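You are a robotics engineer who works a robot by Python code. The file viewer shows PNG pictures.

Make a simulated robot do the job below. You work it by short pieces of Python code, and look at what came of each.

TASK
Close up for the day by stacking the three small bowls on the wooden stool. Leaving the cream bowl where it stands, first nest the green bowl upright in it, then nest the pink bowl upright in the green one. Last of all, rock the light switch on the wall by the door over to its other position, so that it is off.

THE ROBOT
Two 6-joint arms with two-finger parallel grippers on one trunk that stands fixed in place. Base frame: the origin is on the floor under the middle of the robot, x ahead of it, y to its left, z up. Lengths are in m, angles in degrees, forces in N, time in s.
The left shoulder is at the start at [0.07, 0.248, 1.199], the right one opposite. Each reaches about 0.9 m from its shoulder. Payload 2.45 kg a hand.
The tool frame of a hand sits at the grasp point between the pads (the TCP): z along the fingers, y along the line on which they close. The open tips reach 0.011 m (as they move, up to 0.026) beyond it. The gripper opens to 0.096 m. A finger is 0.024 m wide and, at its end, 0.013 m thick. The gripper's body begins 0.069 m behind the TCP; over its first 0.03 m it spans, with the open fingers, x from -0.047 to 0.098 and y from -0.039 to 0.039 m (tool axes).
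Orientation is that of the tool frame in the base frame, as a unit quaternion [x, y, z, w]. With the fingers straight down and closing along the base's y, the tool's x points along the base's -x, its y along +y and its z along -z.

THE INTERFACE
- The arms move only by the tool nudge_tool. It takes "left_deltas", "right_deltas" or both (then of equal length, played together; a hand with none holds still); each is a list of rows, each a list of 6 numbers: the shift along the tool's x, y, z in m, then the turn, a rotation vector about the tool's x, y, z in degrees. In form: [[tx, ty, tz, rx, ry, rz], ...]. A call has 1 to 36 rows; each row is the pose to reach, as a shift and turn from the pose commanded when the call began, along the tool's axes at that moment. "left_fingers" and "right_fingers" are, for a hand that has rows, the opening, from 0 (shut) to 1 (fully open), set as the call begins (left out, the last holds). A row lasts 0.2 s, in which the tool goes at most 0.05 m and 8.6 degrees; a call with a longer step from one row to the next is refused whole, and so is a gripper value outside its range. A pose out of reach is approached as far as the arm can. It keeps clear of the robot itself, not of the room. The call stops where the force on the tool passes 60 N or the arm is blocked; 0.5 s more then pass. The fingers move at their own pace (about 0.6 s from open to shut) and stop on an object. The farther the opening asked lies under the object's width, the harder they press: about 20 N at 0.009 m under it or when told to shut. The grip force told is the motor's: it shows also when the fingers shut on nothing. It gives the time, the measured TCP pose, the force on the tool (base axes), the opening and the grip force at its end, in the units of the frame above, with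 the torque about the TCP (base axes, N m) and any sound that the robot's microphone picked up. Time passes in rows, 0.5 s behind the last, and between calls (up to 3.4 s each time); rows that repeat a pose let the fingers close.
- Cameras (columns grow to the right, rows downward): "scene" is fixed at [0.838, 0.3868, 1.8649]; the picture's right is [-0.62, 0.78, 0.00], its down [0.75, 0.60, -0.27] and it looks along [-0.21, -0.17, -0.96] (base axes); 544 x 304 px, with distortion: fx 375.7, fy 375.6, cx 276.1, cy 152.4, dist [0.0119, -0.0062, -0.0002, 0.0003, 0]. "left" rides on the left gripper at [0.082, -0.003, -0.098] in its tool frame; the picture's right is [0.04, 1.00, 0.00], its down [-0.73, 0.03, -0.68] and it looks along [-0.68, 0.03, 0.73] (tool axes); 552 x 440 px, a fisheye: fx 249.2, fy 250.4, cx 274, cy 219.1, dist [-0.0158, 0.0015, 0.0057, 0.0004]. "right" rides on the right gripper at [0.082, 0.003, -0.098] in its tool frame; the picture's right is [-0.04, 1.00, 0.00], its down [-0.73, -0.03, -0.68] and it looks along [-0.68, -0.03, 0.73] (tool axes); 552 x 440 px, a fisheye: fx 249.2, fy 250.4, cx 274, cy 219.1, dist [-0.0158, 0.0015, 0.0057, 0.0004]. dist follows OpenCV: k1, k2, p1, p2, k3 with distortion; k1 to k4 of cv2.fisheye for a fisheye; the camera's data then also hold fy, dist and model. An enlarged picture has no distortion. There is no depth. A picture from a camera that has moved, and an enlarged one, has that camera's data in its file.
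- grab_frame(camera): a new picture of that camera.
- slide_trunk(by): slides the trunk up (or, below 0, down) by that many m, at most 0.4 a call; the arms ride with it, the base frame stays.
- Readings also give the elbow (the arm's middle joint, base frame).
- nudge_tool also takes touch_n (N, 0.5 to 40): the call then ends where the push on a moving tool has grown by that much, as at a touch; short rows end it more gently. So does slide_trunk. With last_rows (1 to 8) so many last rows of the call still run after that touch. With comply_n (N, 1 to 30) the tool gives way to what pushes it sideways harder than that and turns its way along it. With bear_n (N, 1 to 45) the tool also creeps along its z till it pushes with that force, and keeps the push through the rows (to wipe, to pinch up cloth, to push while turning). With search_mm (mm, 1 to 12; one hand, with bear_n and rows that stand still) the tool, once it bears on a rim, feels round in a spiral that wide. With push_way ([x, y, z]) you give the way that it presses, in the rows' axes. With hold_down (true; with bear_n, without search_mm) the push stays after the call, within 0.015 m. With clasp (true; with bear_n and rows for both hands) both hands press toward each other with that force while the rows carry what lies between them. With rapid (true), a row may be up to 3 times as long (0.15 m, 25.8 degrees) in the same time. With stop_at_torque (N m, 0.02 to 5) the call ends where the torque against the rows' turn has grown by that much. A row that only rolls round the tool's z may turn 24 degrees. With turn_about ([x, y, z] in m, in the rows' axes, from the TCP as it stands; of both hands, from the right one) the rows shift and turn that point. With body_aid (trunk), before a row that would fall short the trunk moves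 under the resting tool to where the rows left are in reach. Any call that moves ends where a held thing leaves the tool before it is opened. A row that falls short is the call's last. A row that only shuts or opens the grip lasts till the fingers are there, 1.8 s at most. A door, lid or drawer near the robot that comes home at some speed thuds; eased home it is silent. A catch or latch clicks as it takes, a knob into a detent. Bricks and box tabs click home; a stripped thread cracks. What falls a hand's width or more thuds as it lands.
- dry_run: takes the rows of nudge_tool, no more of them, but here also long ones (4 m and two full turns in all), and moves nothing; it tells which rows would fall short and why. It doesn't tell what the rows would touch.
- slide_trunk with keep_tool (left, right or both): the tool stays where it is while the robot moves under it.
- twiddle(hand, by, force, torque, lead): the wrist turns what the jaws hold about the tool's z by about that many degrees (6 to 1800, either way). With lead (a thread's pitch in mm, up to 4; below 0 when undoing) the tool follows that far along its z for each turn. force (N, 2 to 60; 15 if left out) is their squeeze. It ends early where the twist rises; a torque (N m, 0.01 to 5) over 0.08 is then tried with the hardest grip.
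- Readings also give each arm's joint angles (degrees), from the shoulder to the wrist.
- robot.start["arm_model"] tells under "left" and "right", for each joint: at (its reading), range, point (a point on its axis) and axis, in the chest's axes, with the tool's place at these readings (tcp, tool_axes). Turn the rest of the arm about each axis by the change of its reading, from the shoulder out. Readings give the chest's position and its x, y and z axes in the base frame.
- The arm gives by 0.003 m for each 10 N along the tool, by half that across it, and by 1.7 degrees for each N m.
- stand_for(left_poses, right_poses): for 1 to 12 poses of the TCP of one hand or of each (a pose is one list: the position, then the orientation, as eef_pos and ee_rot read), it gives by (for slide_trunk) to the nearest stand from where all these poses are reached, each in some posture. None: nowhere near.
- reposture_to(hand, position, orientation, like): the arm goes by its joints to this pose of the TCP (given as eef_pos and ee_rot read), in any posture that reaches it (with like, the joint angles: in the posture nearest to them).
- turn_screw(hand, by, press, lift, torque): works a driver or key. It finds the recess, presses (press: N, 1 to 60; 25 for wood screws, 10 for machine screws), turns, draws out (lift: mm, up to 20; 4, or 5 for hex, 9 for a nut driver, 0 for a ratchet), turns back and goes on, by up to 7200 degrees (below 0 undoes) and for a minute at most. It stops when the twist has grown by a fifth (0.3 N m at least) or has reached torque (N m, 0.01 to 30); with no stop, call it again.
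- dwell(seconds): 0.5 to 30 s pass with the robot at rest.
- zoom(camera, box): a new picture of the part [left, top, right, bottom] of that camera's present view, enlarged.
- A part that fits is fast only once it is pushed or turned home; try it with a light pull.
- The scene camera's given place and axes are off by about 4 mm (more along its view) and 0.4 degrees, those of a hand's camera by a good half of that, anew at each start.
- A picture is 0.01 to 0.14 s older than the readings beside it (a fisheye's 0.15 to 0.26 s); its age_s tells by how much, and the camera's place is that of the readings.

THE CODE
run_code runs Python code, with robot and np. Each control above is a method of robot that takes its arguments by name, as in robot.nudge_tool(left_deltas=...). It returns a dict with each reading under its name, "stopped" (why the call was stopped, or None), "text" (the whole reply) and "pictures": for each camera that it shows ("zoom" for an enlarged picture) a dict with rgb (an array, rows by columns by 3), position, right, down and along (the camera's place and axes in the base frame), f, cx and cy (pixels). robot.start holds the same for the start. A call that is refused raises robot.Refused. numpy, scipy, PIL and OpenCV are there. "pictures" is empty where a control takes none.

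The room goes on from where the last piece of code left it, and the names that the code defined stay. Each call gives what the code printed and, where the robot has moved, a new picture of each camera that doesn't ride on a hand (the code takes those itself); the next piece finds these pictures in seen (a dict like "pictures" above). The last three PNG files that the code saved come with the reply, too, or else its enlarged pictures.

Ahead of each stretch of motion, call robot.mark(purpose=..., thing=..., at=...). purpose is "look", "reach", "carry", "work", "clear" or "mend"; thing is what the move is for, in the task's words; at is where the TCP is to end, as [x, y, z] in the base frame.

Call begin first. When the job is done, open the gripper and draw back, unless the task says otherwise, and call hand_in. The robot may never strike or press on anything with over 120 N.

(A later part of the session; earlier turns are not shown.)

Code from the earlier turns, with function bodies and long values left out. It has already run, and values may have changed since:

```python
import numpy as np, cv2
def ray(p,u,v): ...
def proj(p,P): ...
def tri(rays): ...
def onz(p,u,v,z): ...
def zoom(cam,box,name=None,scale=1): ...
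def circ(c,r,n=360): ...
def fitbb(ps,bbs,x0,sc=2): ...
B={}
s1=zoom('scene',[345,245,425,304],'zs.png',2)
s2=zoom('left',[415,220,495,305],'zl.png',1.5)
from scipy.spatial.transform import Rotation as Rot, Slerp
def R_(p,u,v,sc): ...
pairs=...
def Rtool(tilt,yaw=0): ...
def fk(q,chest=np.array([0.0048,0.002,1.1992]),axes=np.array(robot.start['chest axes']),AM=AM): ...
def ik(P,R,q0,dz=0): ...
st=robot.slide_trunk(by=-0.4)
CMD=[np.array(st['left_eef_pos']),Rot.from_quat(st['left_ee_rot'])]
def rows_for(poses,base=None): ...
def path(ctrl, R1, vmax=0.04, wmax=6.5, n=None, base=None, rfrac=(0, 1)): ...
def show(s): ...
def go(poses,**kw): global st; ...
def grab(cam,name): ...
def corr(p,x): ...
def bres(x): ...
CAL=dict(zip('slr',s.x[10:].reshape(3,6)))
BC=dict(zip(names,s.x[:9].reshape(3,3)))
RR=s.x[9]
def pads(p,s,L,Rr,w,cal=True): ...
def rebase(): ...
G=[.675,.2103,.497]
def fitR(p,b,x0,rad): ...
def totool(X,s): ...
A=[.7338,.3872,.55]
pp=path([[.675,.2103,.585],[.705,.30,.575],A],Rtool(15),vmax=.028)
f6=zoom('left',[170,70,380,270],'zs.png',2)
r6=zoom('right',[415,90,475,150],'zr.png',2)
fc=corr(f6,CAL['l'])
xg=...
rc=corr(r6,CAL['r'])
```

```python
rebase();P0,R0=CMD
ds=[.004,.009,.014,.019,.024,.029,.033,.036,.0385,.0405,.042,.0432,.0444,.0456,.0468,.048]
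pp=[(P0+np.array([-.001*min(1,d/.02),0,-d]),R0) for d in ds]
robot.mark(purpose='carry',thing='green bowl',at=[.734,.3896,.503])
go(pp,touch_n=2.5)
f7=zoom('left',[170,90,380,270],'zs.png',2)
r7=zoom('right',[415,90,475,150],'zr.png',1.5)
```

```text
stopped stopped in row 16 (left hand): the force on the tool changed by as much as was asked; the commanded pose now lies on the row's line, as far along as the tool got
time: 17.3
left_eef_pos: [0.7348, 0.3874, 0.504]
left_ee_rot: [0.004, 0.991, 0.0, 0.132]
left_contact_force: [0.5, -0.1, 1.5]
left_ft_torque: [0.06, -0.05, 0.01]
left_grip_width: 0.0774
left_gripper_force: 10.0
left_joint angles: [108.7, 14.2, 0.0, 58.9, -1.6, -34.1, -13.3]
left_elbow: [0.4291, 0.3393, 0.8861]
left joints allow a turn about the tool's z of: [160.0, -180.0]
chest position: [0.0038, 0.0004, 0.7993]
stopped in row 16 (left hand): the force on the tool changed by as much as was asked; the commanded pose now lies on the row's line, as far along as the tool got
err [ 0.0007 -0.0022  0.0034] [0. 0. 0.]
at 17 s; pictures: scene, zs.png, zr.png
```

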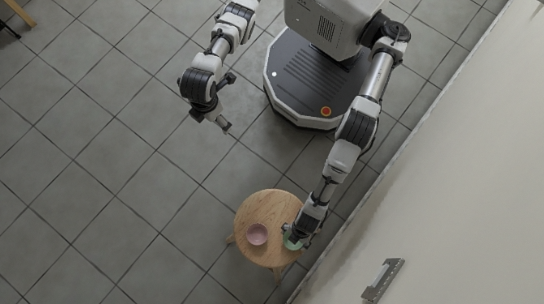

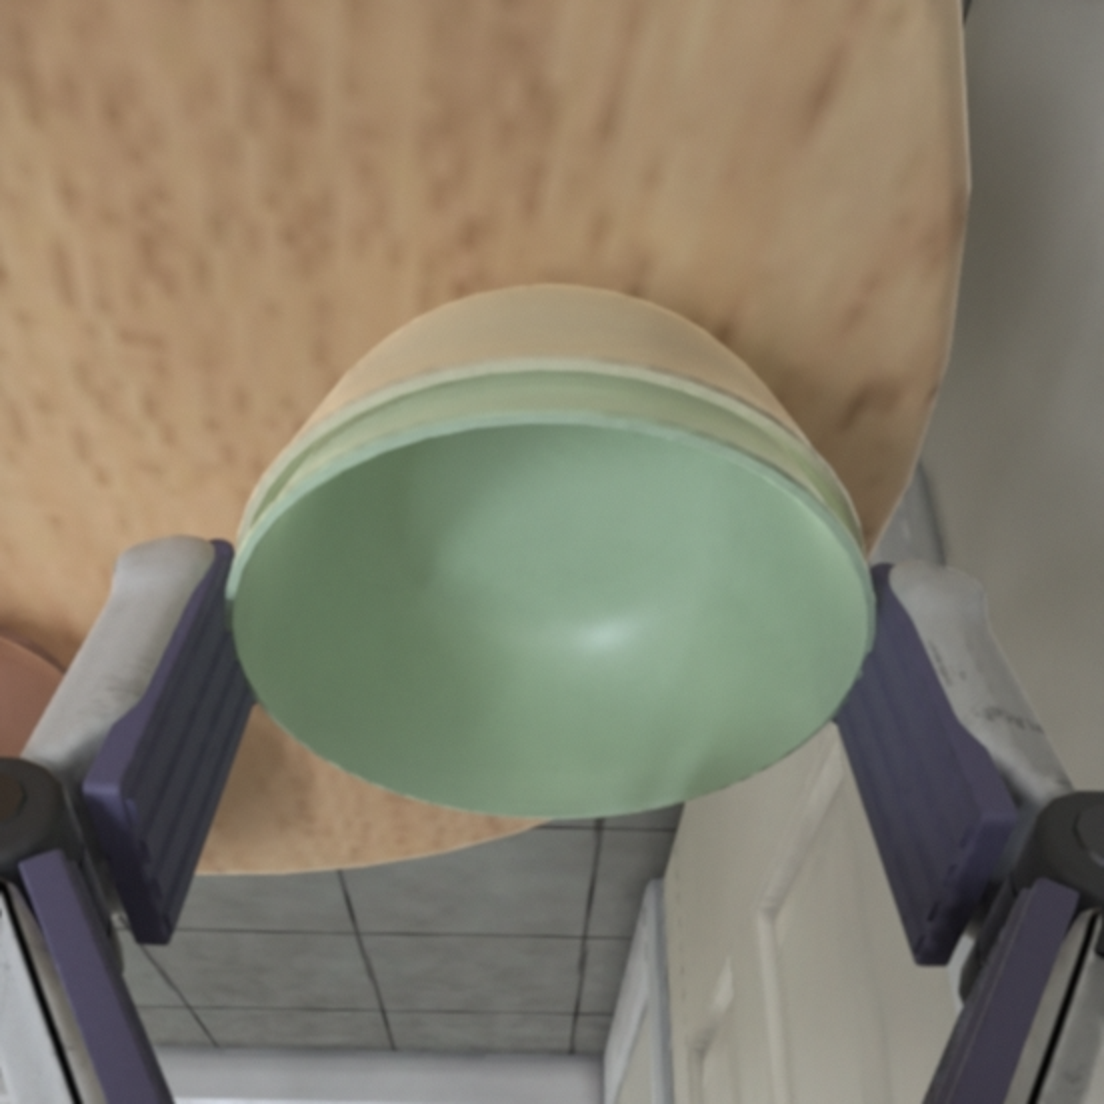

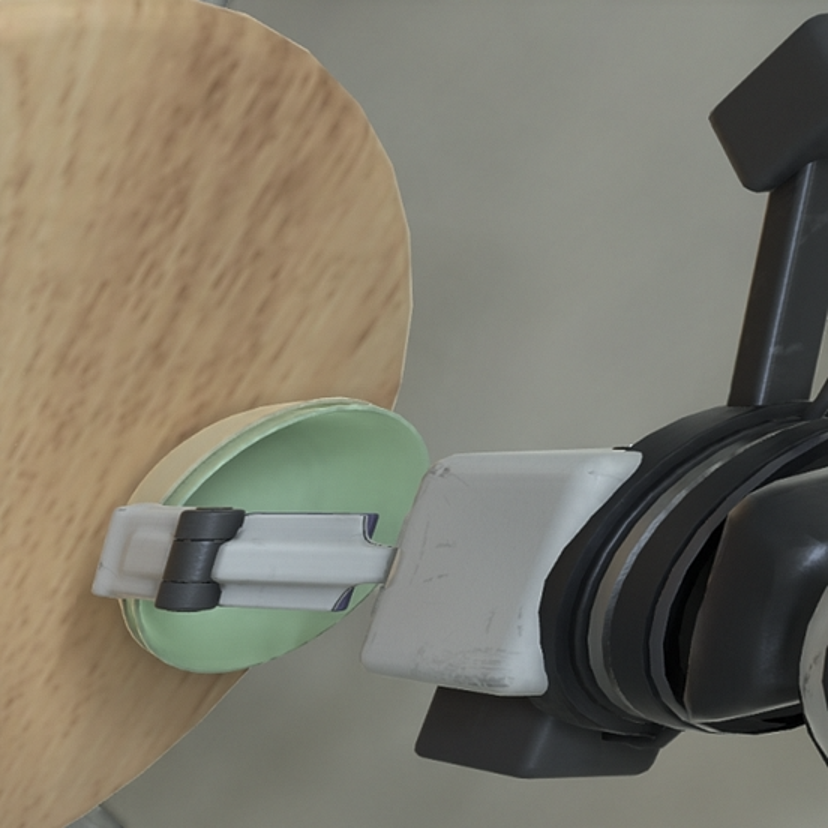

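```python
robot.mark(purpose='clear',thing='green bowl',at=list(CMD[0]))
go([tuple(CMD)],left_fingers=.95)
A=[.790,.2755,.535]
robot.mark(purpose='reach',thing='pink bowl',at=A)
pp=path([[.732,.3874,.56],[.768,.30,.56],A],Rtool(19),vmax=.03)
print(np.array([p for p,_ in pp]).round(3))
d=robot.dry_run(left_deltas=rows_for(pp))['text'];print(d)
if d.startswith('every'): go(pp)
f8=zoom('left',[180,80,370,240],'zs.png',2)
r8=zoom('right',[415,102,463,150],'zr.png',1.5)
l8=grab('left','l.png')
```

```text
stopped None
time: 18.1
left_eef_pos: [0.7339, 0.3883, 0.5033]
left_ee_rot: [0.004, 0.991, 0.0, 0.132]
left_contact_force: [0.6, -0.4, 0.7]
left_mean force: [0.0, -0.05, 0.19]
left_ft_torque: [-0.01, 0.01, -0.01]
left_grip_width: 0.0908
left_gripper_force: 0.0
left_joint angles: [108.8, 14.3, 0.0, 59.3, -1.6, -33.9, -13.3]
left_elbow: [0.4254, 0.3417, 0.8881]
left joints allow a turn about the tool's z of: [160.0, -180.0]
chest position: [0.0039, 0.0005, 0.7993]
err [-0.0009  0.0009 -0.0007] [0. 0. 0.]
[[0.735 0.387 0.513]
 [0.737 0.38  0.529]
 [0.744 0.361 0.544]
 [0.754 0.339 0.55 ]
 [0.765 0.317 0.551]
 [0.776 0.295 0.546]
 [0.785 0.281 0.54 ]
 [0.79  0.276 0.535]]
every row is in reach
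stopped None
time: 20.0
left_eef_pos: [0.7908, 0.2773, 0.535]
left_ee_rot: [-0.002, 0.987, 0.001, 0.162]
left_contact_force: [0.3, 0.8, 0.3]
left_ft_torque: [-0.03, -0.02, -0.01]
left_grip_width: 0.0908
left_gripper_force: 0.1
left_joint angles: [106.0, 2.5, 0.0, 47.9, -0.3, -39.0, -2.0]
left_elbow: [0.4371, 0.2627, 0.8713]
left joints allow a turn about the tool's z of: [170.0, -170.0]
chest position: [0.0045, 0.002, 0.8]
err [0.0008 0.0018 0.    ] [0.08 0.36 0.24]
at 20 s; pictures: scene, zs.png, zr.png, l.png
```

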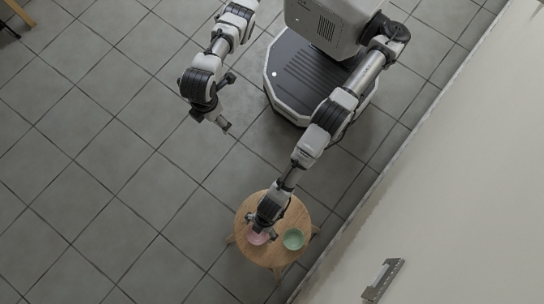

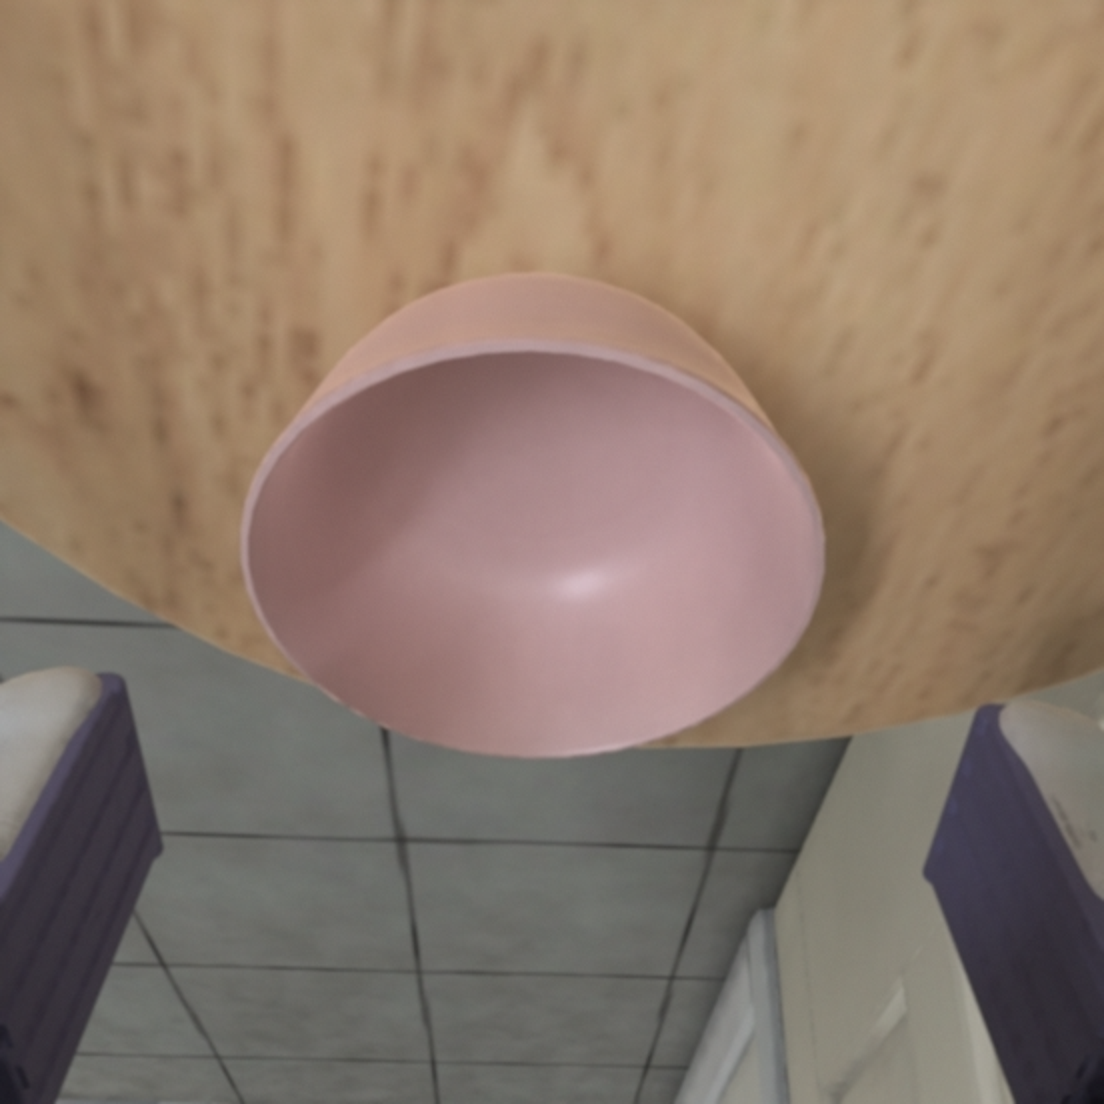

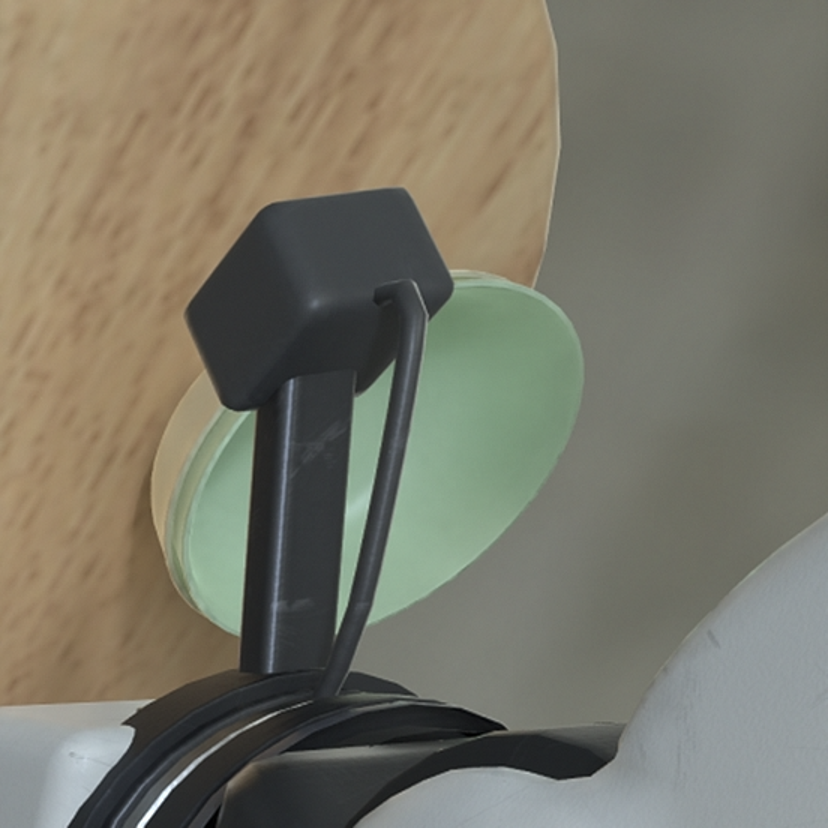

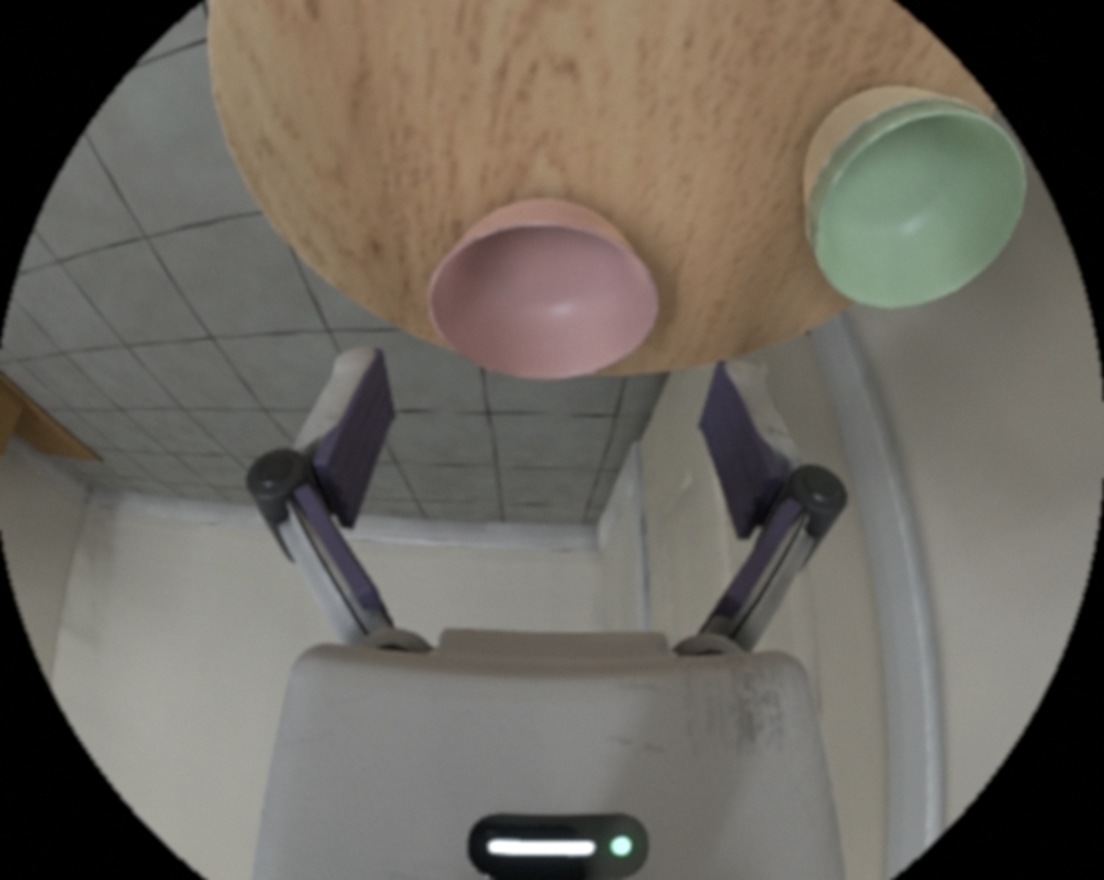

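```python
xp,r_=fitR(corr(f8,CAL['l']),(241,338,826,758),BC['pink'],.0392);print(xp.round(4),r_)
xs,r_=fitR(corr(l8,CAL['l']),(812,107,1027,308),BC['cream'],.0392);print(xs.round(4),r_)
G=xp-Rtool(19).apply([0,.001,.0098]);print(G)
```

```text
[0.8059 0.2745 0.4845] [-0.21534772  0.24870206  0.2151507  -0.3794176 ]
[0.7382 0.3847 0.4924] [ 0.56109403 -0.57150871 -0.67961056  0.7613264 ]
[0.80274117 0.27345768 0.49380522]
at 20 s; pictures: none, as the robot has not moved
```

```python
G=[.802,.2738,.495]
CMD[0]=(CMD[0]+np.array(st['left_eef_pos']))/2
robot.mark(purpose='reach',thing='pink bowl',at=G)
go(path([G],Rtool(19),vmax=.016))
f9=zoom('left',[170,110,380,280],'zs.png',2)
```

```text
stopped None
time: 21.8
left_eef_pos: [0.8013, 0.2726, 0.494]
left_ee_rot: [-0.002, 0.987, 0.001, 0.163]
left_contact_force: [-0.3, 0.0, 0.2]
left_ft_torque: [-0.02, -0.01, 0.04]
left_grip_width: 0.0908
left_gripper_force: 0.0
left_joint angles: [98.2, 2.2, 0.0, 38.0, 0.2, -41.1, -2.0]
left_elbow: [0.4462, 0.2619, 0.8198]
left joints allow a turn about the tool's z of: [170.0, -170.0]
chest position: [0.0044, 0.0019, 0.8]
err [-0.0007 -0.0012 -0.001 ] [0.08 0.24 0.24]
at 22 s; pictures: scene, zs.png
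```

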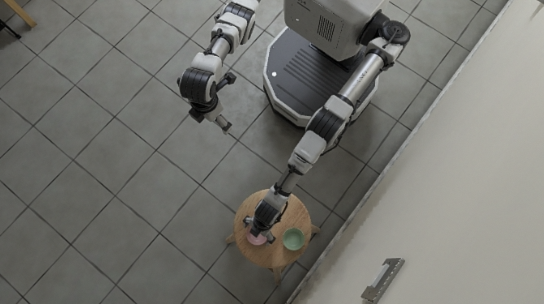

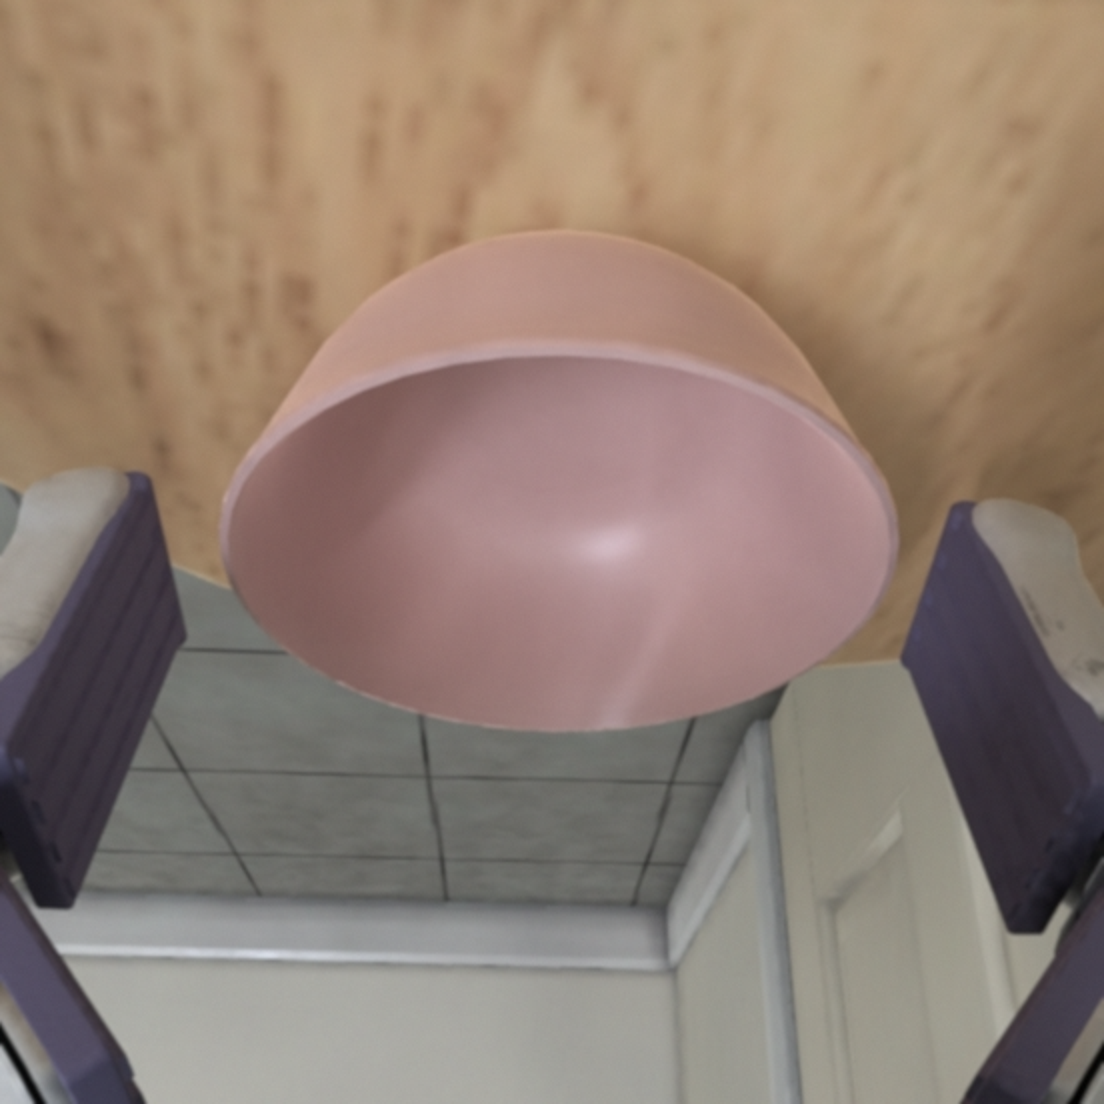

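```python
xp,r_=fitR(corr(f9,CAL['l']),(219,338,900,731),BC['pink'],.0392);t=totool(xp,st);print(xp.round(4),t.round(4))
assert abs(t[0])<.003 and .006<t[2]<.0105
go([tuple(CMD)],left_fingers=.755)
assert st['left_gripper_force']>6 and st['left_grip_width']>.075
A=[.7338,.3872,.556]
robot.mark(purpose='carry',thing='pink bowl',at=A)
pp=path([[.800,.2738,.575],[.785,.295,.575],A],Rtool(19),vmax=.026)
print(np.array([p for p,_ in pp]).round(3))
d=robot.dry_run(left_deltas=rows_for(pp))['text'];print(d)
if d.startswith('every'): go(pp)
f10=zoom('left',[170,70,380,270],'zs.png',2)
r10=zoom('right',[415,90,475,150],'zr.png',1.5)
```

```text
[0.8034 0.2742 0.487 ] [0.0002 0.0015 0.0073]
stopped None
time: 22.8
left_eef_pos: [0.8005, 0.2735, 0.4961]
left_ee_rot: [-0.004, 0.986, -0.003, 0.166]
left_contact_force: [-0.3, 1.3, 1.6]
left_mean force: [0.0, 0.14, 0.24]
left_ft_torque: [0.07, -0.01, 0.0]
left_grip_width: 0.0783
left_gripper_force: 9.7
left_joint angles: [98.6, 2.3, 0.0, 39.0, 0.9, -40.3, -2.4]
left_elbow: [0.4447, 0.2623, 0.8242]
left joints allow a turn about the tool's z of: [170.0, -170.0]
chest position: [0.0043, 0.0019, 0.8]
err [-0.0015 -0.0003  0.0011] [-0.41 -0.11  0.4 ]
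[[0.802 0.274 0.503]
 [0.801 0.275 0.519]
 [0.798 0.279 0.541]
 [0.79  0.29  0.559]
 [0.779 0.308 0.566]
 [0.768 0.328 0.566]
 [0.756 0.347 0.564]
 [0.745 0.367 0.56 ]
 [0.738 0.38  0.557]
 [0.734 0.387 0.556]]
every row is in reach
stopped None
time: 25.1
left_eef_pos: [0.7312, 0.3876, 0.556]
left_ee_rot: [-0.004, 0.986, -0.001, 0.165]
left_contact_force: [0.1, 0.2, -0.6]
left_ft_torque: [0.02, 0.03, 0.01]
left_grip_width: 0.0783
left_gripper_force: 9.3
left_joint angles: [116.8, 15.2, 0.0, 67.1, -4.2, -30.2, -11.1]
left_elbow: [0.4082, 0.3441, 0.935]
left joints allow a turn about the tool's z of: [160.0, -180.0]
chest position: [0.0042, 0.0024, 0.8]
err [-0.0026  0.0004  0.    ] [-0.19 -0.    0.43]
at 25 s; pictures: scene, zs.png, zr.png
```

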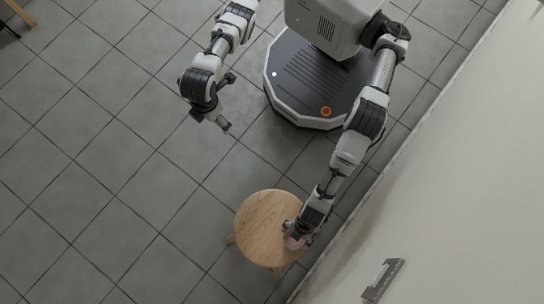

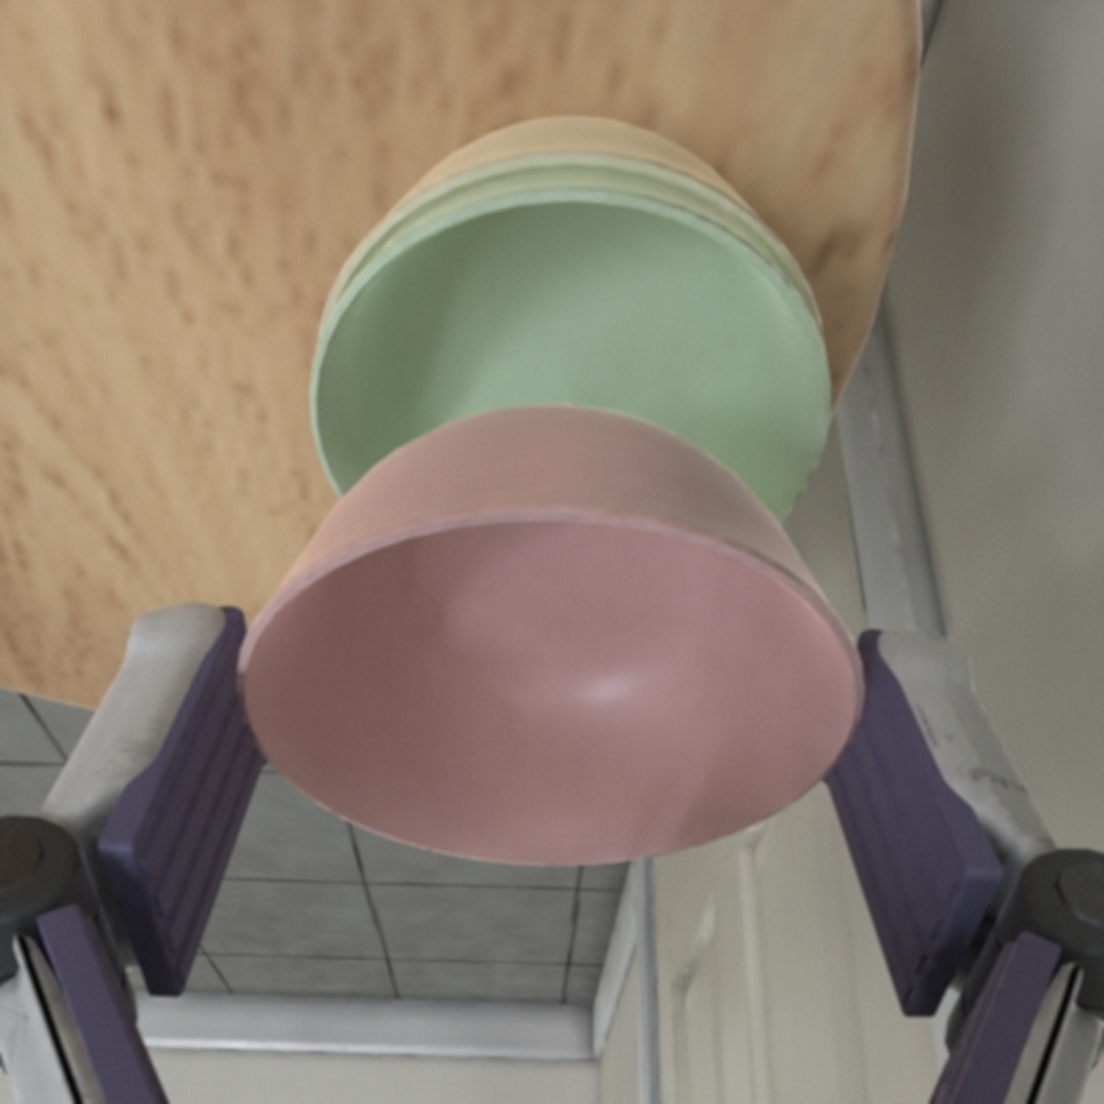

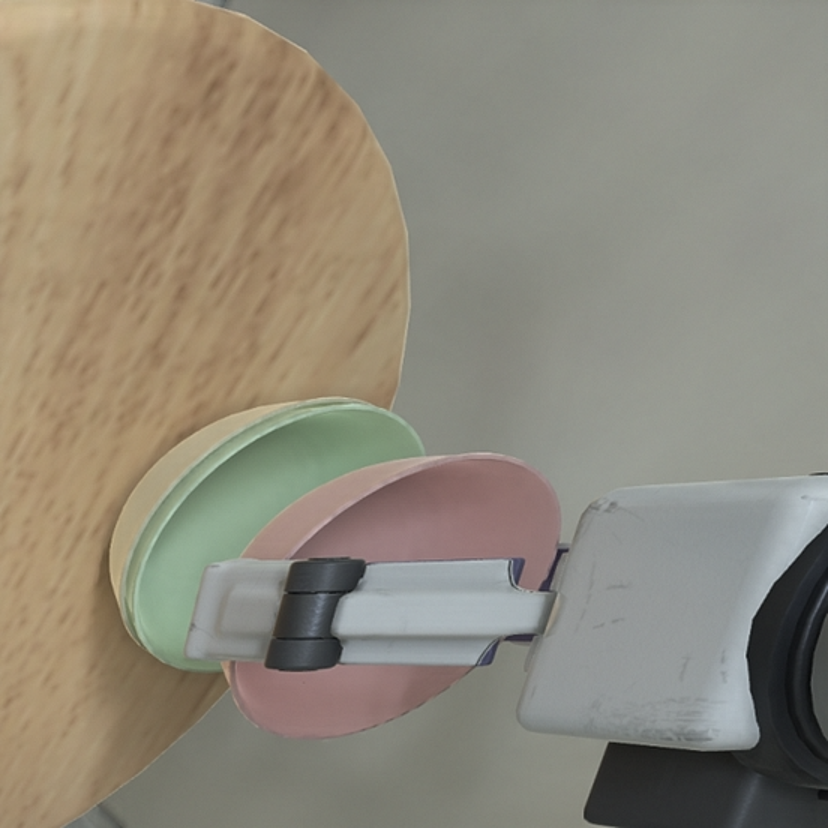

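```python
fc=corr(f10,CAL['l'])
xc,r1=fitR(fc,(309,189,831,None),BC['cream'],.0392);xg,r2=fitR(fc,(238,505,864,865),BC['cream']+[0,0,.05],.0393)
off=xc-xg;print(xc.round(4),xg.round(4),np.round(r2,1),off.round(4),totool(xg,st).round(4))
assert np.hypot(*off[:2])<.005 and -.057<off[2]<-.047
P0,R0=CMD;D=-off[2]-.007
ds=[.004,.009,.014,.019,.024,.029]+[D+e for e in (-.0115,-.0085,-.006,-.004,-.0025,-.0012,0,.0012,.0024,.0036,.0048)]
pp=[(P0+np.r_[off[:2]*.8*min(1,d/.02),-d],R0) for d in ds]
robot.mark(purpose='carry',thing='pink bowl',at=list(map(float,np.array(st['left_eef_pos'])+np.r_[off[:2],-D])))
go(pp,touch_n=2.5)
f11=zoom('left',[170,90,380,270],'zs.png',2)
r11=zoom('right',[415,90,475,150],'zr.png',1.5)
```

```text
[0.7363 0.3898 0.4925] [0.7355 0.3882 0.5453] [-0.6  0.9  0.6 -1.4] [ 0.0008  0.0016 -0.0529] [-0.0006  0.0006  0.0115]
stopped stopped in row 15 (left hand): the force on the tool changed by as much as was asked; the commanded pose now lies on the row's line, as far along as the tool got
time: 28.6
left_eef_pos: [0.7324, 0.3878, 0.5113]
left_ee_rot: [-0.003, 0.986, 0.0, 0.164]
left_contact_force: [-0.3, -0.4, -0.4]
left_ft_torque: [0.02, -0.03, 0.0]
left_grip_width: 0.0783
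left_gripper_force: 10.0
left_joint angles: [111.5, 14.9, 0.0, 64.8, -1.6, -27.4, -13.2]
left_elbow: [0.4221, 0.3404, 0.9052]
left joints allow a turn about the tool's z of: [160.0, -180.0]
chest position: [0.0043, 0.0023, 0.7999]
stopped in row 15 (left hand): the force on the tool changed by as much as was asked; the commanded pose now lies on the row's line, as far along as the tool got
err [-0.002  -0.0007  0.006 ] [-0.06  0.11  0.34]
at 29 s; pictures: scene, zs.png, zr.png
```

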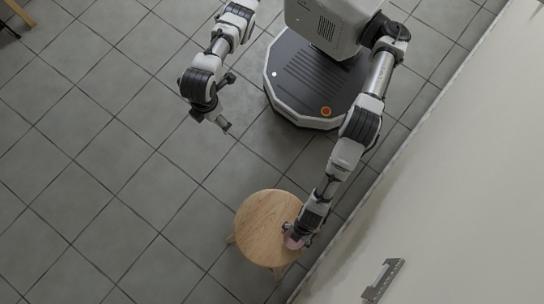

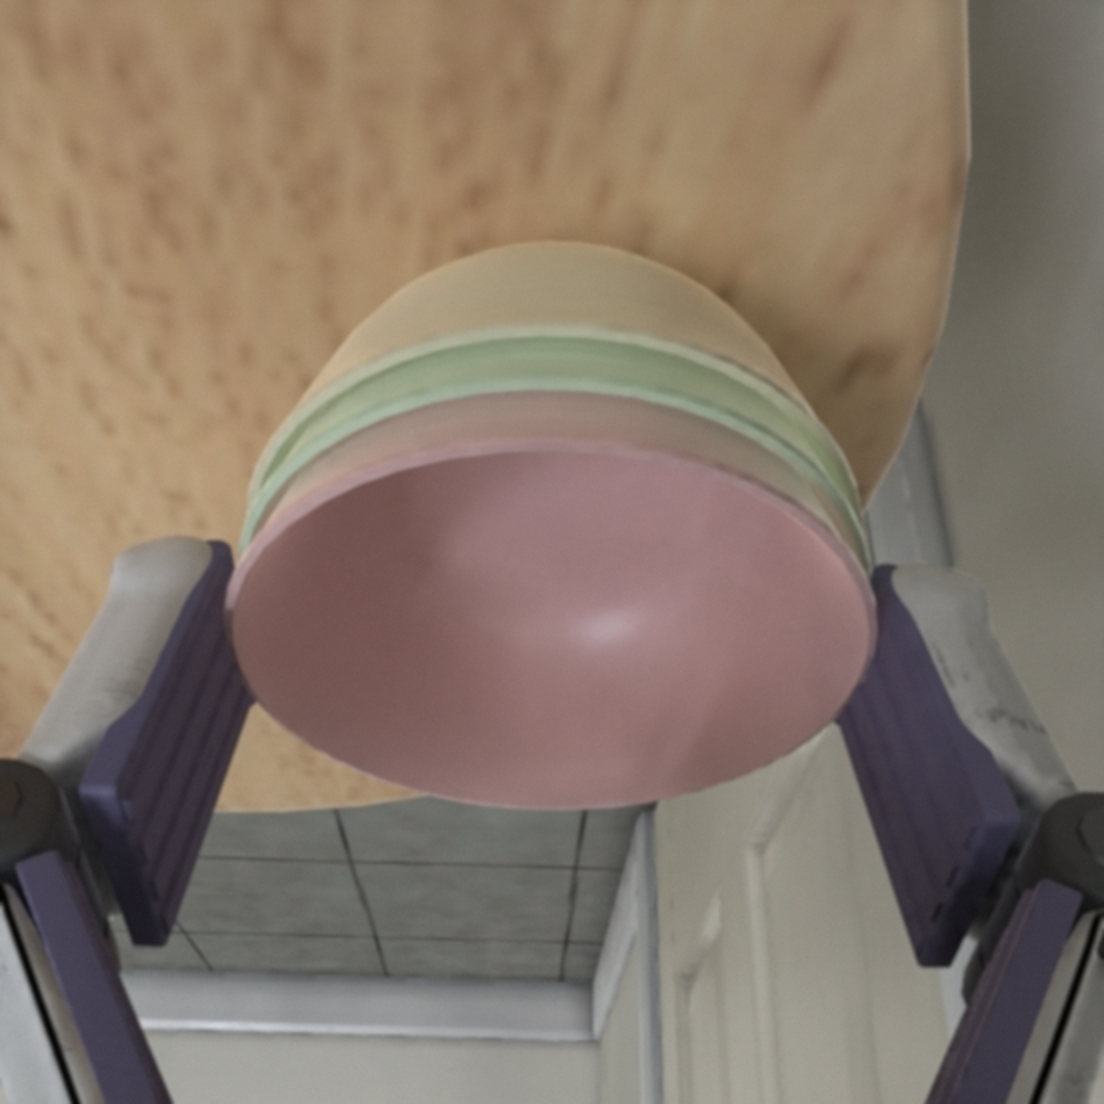

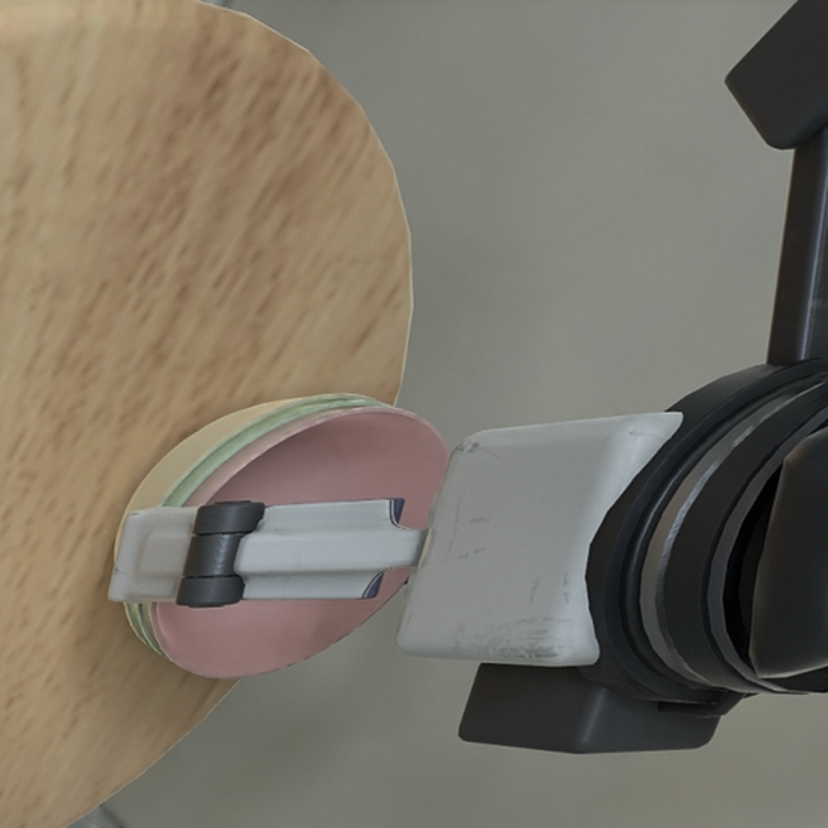

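```python
robot.mark(purpose='clear',thing='pink bowl',at=list(map(float,CMD[0])))
go([tuple(CMD)],left_fingers=1.0)
f12=zoom('left',[160,90,390,270],'zs.png',1.5)
for k,(a_,b_) in pairs.items():
    X,e=tri([R_(corr(s1,CAL['s']),*a_,2),R_(corr(s2,CAL['l']),*b_,1.5)]);print(k,X.round(4),np.round(e,4))
def Rsw(roll,tilt): return Rot.from_euler('x',roll,degrees=True)*Rtool(tilt)
for dz in (.3,.4):
    base=[CMD[0]+[0,0,dz],CMD[1]]
    pp=path([[.72,.39,1.16],[.738,.455,1.211]],Rsw(90,20),base=base)
    q=st['left_joint angles'];print(dz)
    for P,R in pp:
        q,e,pts=ik(P,R,q,dz-.4);print(P.round(3),q.round(0),round(e,3),pts[3].round(2),pts[5].round(2))
```

```text
stopped None
time: 29.2
left_eef_pos: [0.7325, 0.3877, 0.5109]
left_ee_rot: [-0.003, 0.987, 0.0, 0.163]
left_contact_force: [0.4, -0.4, -0.1]
left_mean force: [0.22, 0.24, 0.04]
left_ft_torque: [0.0, 0.0, 0.01]
left_grip_width: 0.0959
left_gripper_force: 0.1
left_joint angles: [111.4, 14.9, 0.0, 64.6, -1.4, -27.6, -13.3]
left_elbow: [0.4205, 0.3452, 0.9029]
left joints allow a turn about the tool's z of: [160.0, -180.0]
chest position: [0.0042, 0.0023, 0.8]
err [ 0.0001 -0.0001 -0.0004] [-0.    0.13 -0.  ]
screw near [0.7158 0.5391 1.1939] [0.0004 0.0004]
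screw far [0.7778 0.5395 1.1932] [0.0006 0.0006]
rock top near front [0.7255 0.5295 1.2204] [0.0005 0.0005]
rock top near base [0.7253 0.5346 1.2215] [0.0003 0.0003]
rock top far front [0.7684 0.5297 1.2201] [0.0005 0.0005]
rock top far base [0.7683 0.5355 1.2209] [0.0007 0.0007]
rock bot near [0.7254 0.5361 1.1662] [0.0005 0.0005]
rock bot far [0.7686 0.5362 1.1663] [0.0004 0.0004]
plate bot near [0.7063 0.5398 1.1528] [0.0008 0.0008]
plate bot far [0.7888 0.5409 1.1528] [0.0007 0.0007]
plate top near [0.7057 0.5404 1.2347] [0.0005 0.0005]
plate top far [0.7882 0.5412 1.2346] [0.0007 0.0007]
0.3
[0.732 0.388 0.822] [112.  14.   0.  64.  -6. -28.  -9.] 0.0 [0.42 0.34 1.21] [0.67 0.38 1.02]
[0.731 0.388 0.842] [115.  13.   0.  67. -16. -28.  -1.] 0.0 [0.42 0.33 1.22] [0.66 0.37 1.04]
[0.73  0.389 0.871] [118.  11.   0.  69. -28. -30.  10.] 0.0 [0.41 0.32 1.24] [0.66 0.34 1.06]
[0.73  0.39  0.901] [121.   9.   0.  71. -38. -33.  18.] 0.0 [0.41 0.3  1.26] [0.66 0.32 1.08]
[0.729 0.391 0.93 ] [123.   7.   0.  72. -46. -37.  24.] 0.0 [0.4  0.29 1.28] [0.66 0.31 1.11]
[0.728 0.392 0.959] [125.   5.   0.  72. -53. -41.  28.] 0.0 [0.39 0.28 1.29] [0.66 0.29 1.12]
[0.728 0.394 0.988] [127.   3.   0.  73. -58. -45.  30.] 0.0 [0.39 0.27 1.3 ] [0.66 0.27 1.14]
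[0.727 0.397 1.017] [128.   1.   0.  73. -62. -49.  32.] 0.0 [0.38 0.26 1.31] [0.66 0.26 1.16]
[0.727 0.4   1.047] [129.  -0.   0.  72. -67. -53.  32.] 0.0 [0.38 0.25 1.31] [0.66 0.25 1.17]
[0.727 0.404 1.076] [130.  -1.   0.  72. -72. -57.  32.] 0.0 [0.38 0.24 1.32] [0.66 0.24 1.18]
[0.728 0.409 1.104] [131.  -2.   0.  71. -76. -61.  32.] 0.0 [0.37 0.24 1.32] [0.66 0.23 1.19]
[0.729 0.416 1.133] [131.  -2.   0.  71. -81. -64.  31.] 0.0 [0.37 0.24 1.32] [0.66 0.23 1.2 ]
[0.73  0.424 1.161] [132.  -2.   0.  70. -87. -67.  30.] 0.0 [0.37 0.24 1.33] [0.66 0.23 1.21]
[0.733 0.436 1.188] [131.  -1.   0.  69. -93. -70.  29.] 0.0 [0.37 0.24 1.33] [0.66 0.24 1.21]
[0.736 0.448 1.204] [131.   1.   0.  68. -98. -71.  28.] 0.0 [0.37 0.25 1.32] [0.67 0.25 1.21]
[0.738 0.455 1.211] [ 131.    1.    0.   67. -100.  -72.   28.] 0.0 [0.37 0.26 1.32] [0.67 0.26 1.21]
0.4
[0.732 0.388 0.919] [112.  14.   0.  64.  -6. -28.  -9.] 0.0 [0.42 0.34 1.3 ] [0.67 0.38 1.11]
[0.731 0.388 0.935] [114.  13.   0.  66. -16. -28.  -1.] 0.0 [0.42 0.33 1.32] [0.66 0.37 1.13]
[0.73  0.389 0.957] [116.  11.   0.  69. -29. -29.  11.] 0.0 [0.41 0.32 1.34] [0.66 0.34 1.15]
[0.729 0.39  0.979] [118.   9.   0.  70. -40. -31.  20.] 0.0 [0.41 0.3  1.35] [0.66 0.32 1.16]
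[0.729 0.391 1.002] [120.   7.   0.  72. -49. -35.  27.] 0.0 [0.41 0.29 1.36] [0.66 0.31 1.18]
[0.728 0.393 1.024] [122.   5.   0.  73. -56. -38.  32.] 0.0 [0.4  0.28 1.37] [0.66 0.29 1.19]
[0.728 0.395 1.046] [123.   3.   0.  73. -62. -42.  36.] 0.0 [0.4  0.27 1.38] [0.66 0.27 1.2 ]
[0.727 0.398 1.068] [124.   1.   0.  73. -67. -47.  38.] 0.0 [0.4  0.26 1.38] [0.66 0.26 1.21]
[0.727 0.402 1.09 ] [124.   0.   0.  74. -72. -51.  39.] 0.0 [0.4  0.25 1.39] [0.66 0.25 1.21]
[0.728 0.406 1.112] [125.  -1.   0.  73. -76. -55.  40.] 0.0 [0.4  0.24 1.39] [0.66 0.24 1.22]
[0.728 0.412 1.134] [125.  -1.   0.  73. -81. -59.  41.] 0.0 [0.4  0.24 1.39] [0.66 0.24 1.22]
[0.729 0.419 1.155] [125.  -2.   0.  73. -86. -63.  41.] 0.0 [0.4  0.24 1.39] [0.66 0.24 1.22]
[0.731 0.428 1.175] [125.  -1.   0.  73. -91. -67.  41.] 0.0 [0.4  0.24 1.39] [0.66 0.24 1.22]
[0.734 0.439 1.194] [124.  -0.   0.  72. -97. -70.  40.] 0.0 [0.4  0.25 1.38] [0.66 0.25 1.22]
[0.736 0.449 1.206] [ 123.    1.    0.   71. -102.  -73.   40.] 0.0 [0.4  0.25 1.38] [0.67 0.26 1.21]
[0.738 0.455 1.211] [ 123.    1.    0.   71. -104.  -74.   40.] 0.0 [0.4  0.26 1.38] [0.67 0.26 1.21]
at 29 s; pictures: scene, zs.png
```

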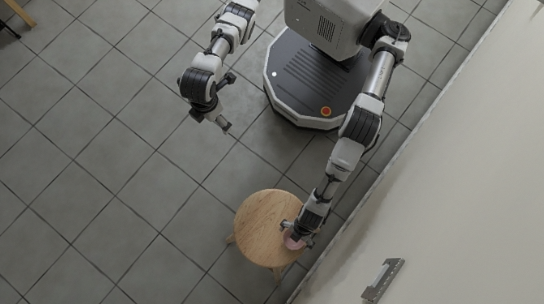

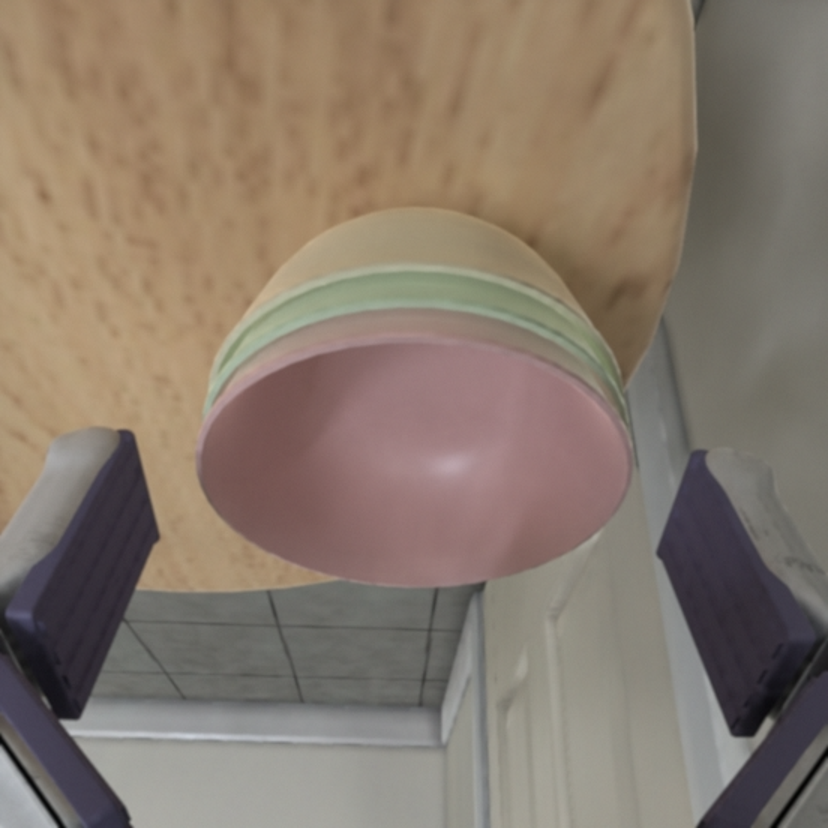

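```python
robot.mark(purpose='clear',thing='pink bowl',at=[.7325,.3877,.911])
st=robot.slide_trunk(by=0.4);show(st);rebase()
A=[.733,.455,1.211]
pp=path([[.72,.39,1.16],A],Rsw(90,20))
print(robot.dry_run(left_deltas=rows_for(pp+[(np.array([.749,.51,1.211]),Rsw(90,20))]))['text'])
l13=grab('left','l.png')
r13=zoom('right',[362,70,398,102],'zr.png',1.2)
```

```text
stopped None
time: 34.2
left_eef_pos: [0.7333, 0.3874, 0.9108]
left_ee_rot: [-0.003, 0.986, 0.0, 0.164]
left_contact_force: [0.3, 0.5, -0.4]
left_ft_torque: [0.03, -0.01, -0.01]
left_grip_width: 0.0959
left_gripper_force: 0.0
left_joint angles: [111.6, 15.0, 0.0, 65.3, -1.6, -27.2, -13.2]
left_elbow: [0.418, 0.3424, 1.3048]
chest position: [0.005, 0.0024, 1.1989]
every row is in reach
at 34 s; pictures: scene, l.png, zr.png
```

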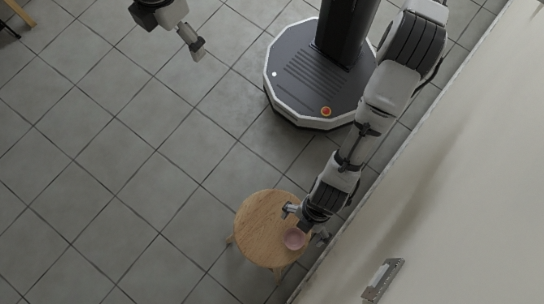

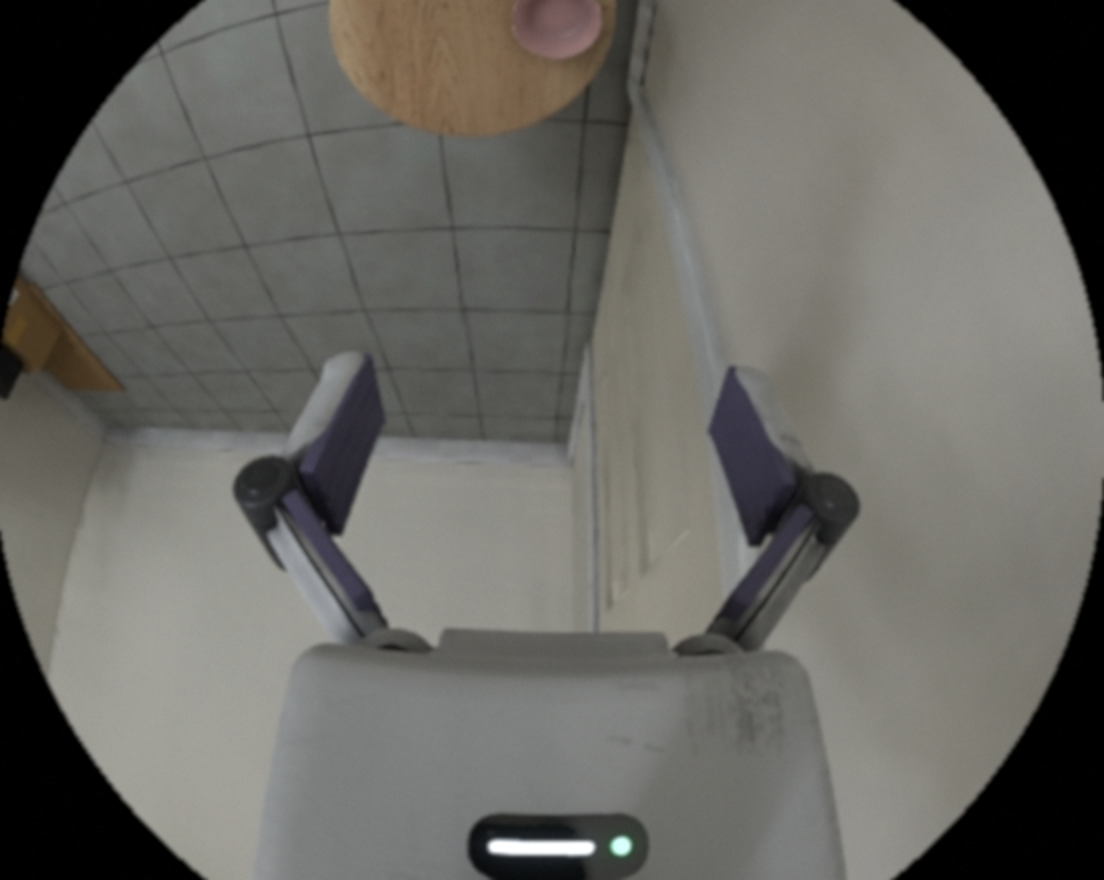

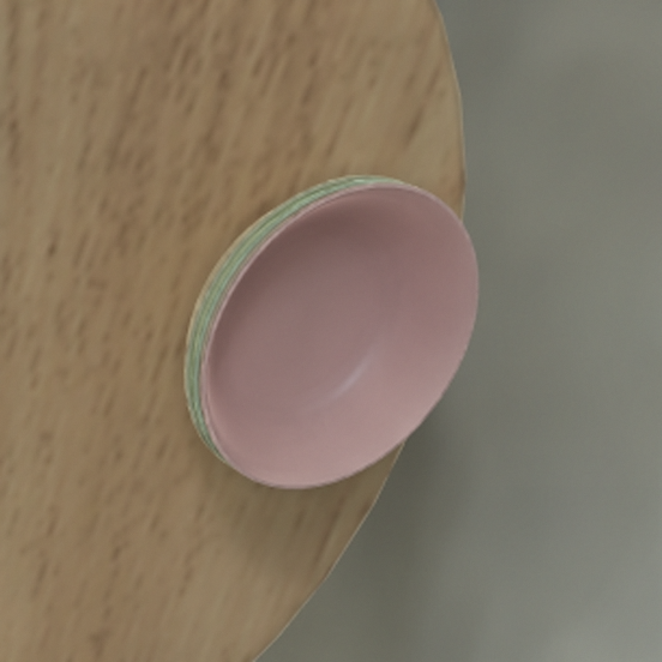

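```python
A=[.736,.465,1.211]
robot.mark(purpose='reach',thing='light switch',at=A)
go(path([[.72,.39,1.17],A],Rsw(90,20)),left_fingers=0.0)
l14=grab('left','l.png')
f14=zoom('left',[190,70,360,230],'zs.png',2)
s14=zoom('scene',[320,230,425,304],'zl.png',2)
```

```text
stopped None
time: 37.9
left_eef_pos: [0.7359, 0.4653, 1.2116]
left_ee_rot: [0.123, 0.695, 0.697, 0.126]
left_contact_force: [-1.2, 0.9, -0.6]
left_ft_torque: [0.03, -0.02, 0.0]
left_grip_width: 0.0001
left_gripper_force: 15.5
left_joint angles: [124.7, 2.5, 0.0, 73.8, -105.7, -73.9, 41.5]
left_elbow: [0.3962, 0.2637, 1.3874]
left joints allow a turn about the tool's z of: [210.0, -130.0]
chest position: [0.0054, 0.002, 1.1989]
err [-0.0001  0.0003  0.0006] [ 0.12 -0.27 -0.28]
at 38 s; pictures: scene, l.png, zs.png, zl.png
```

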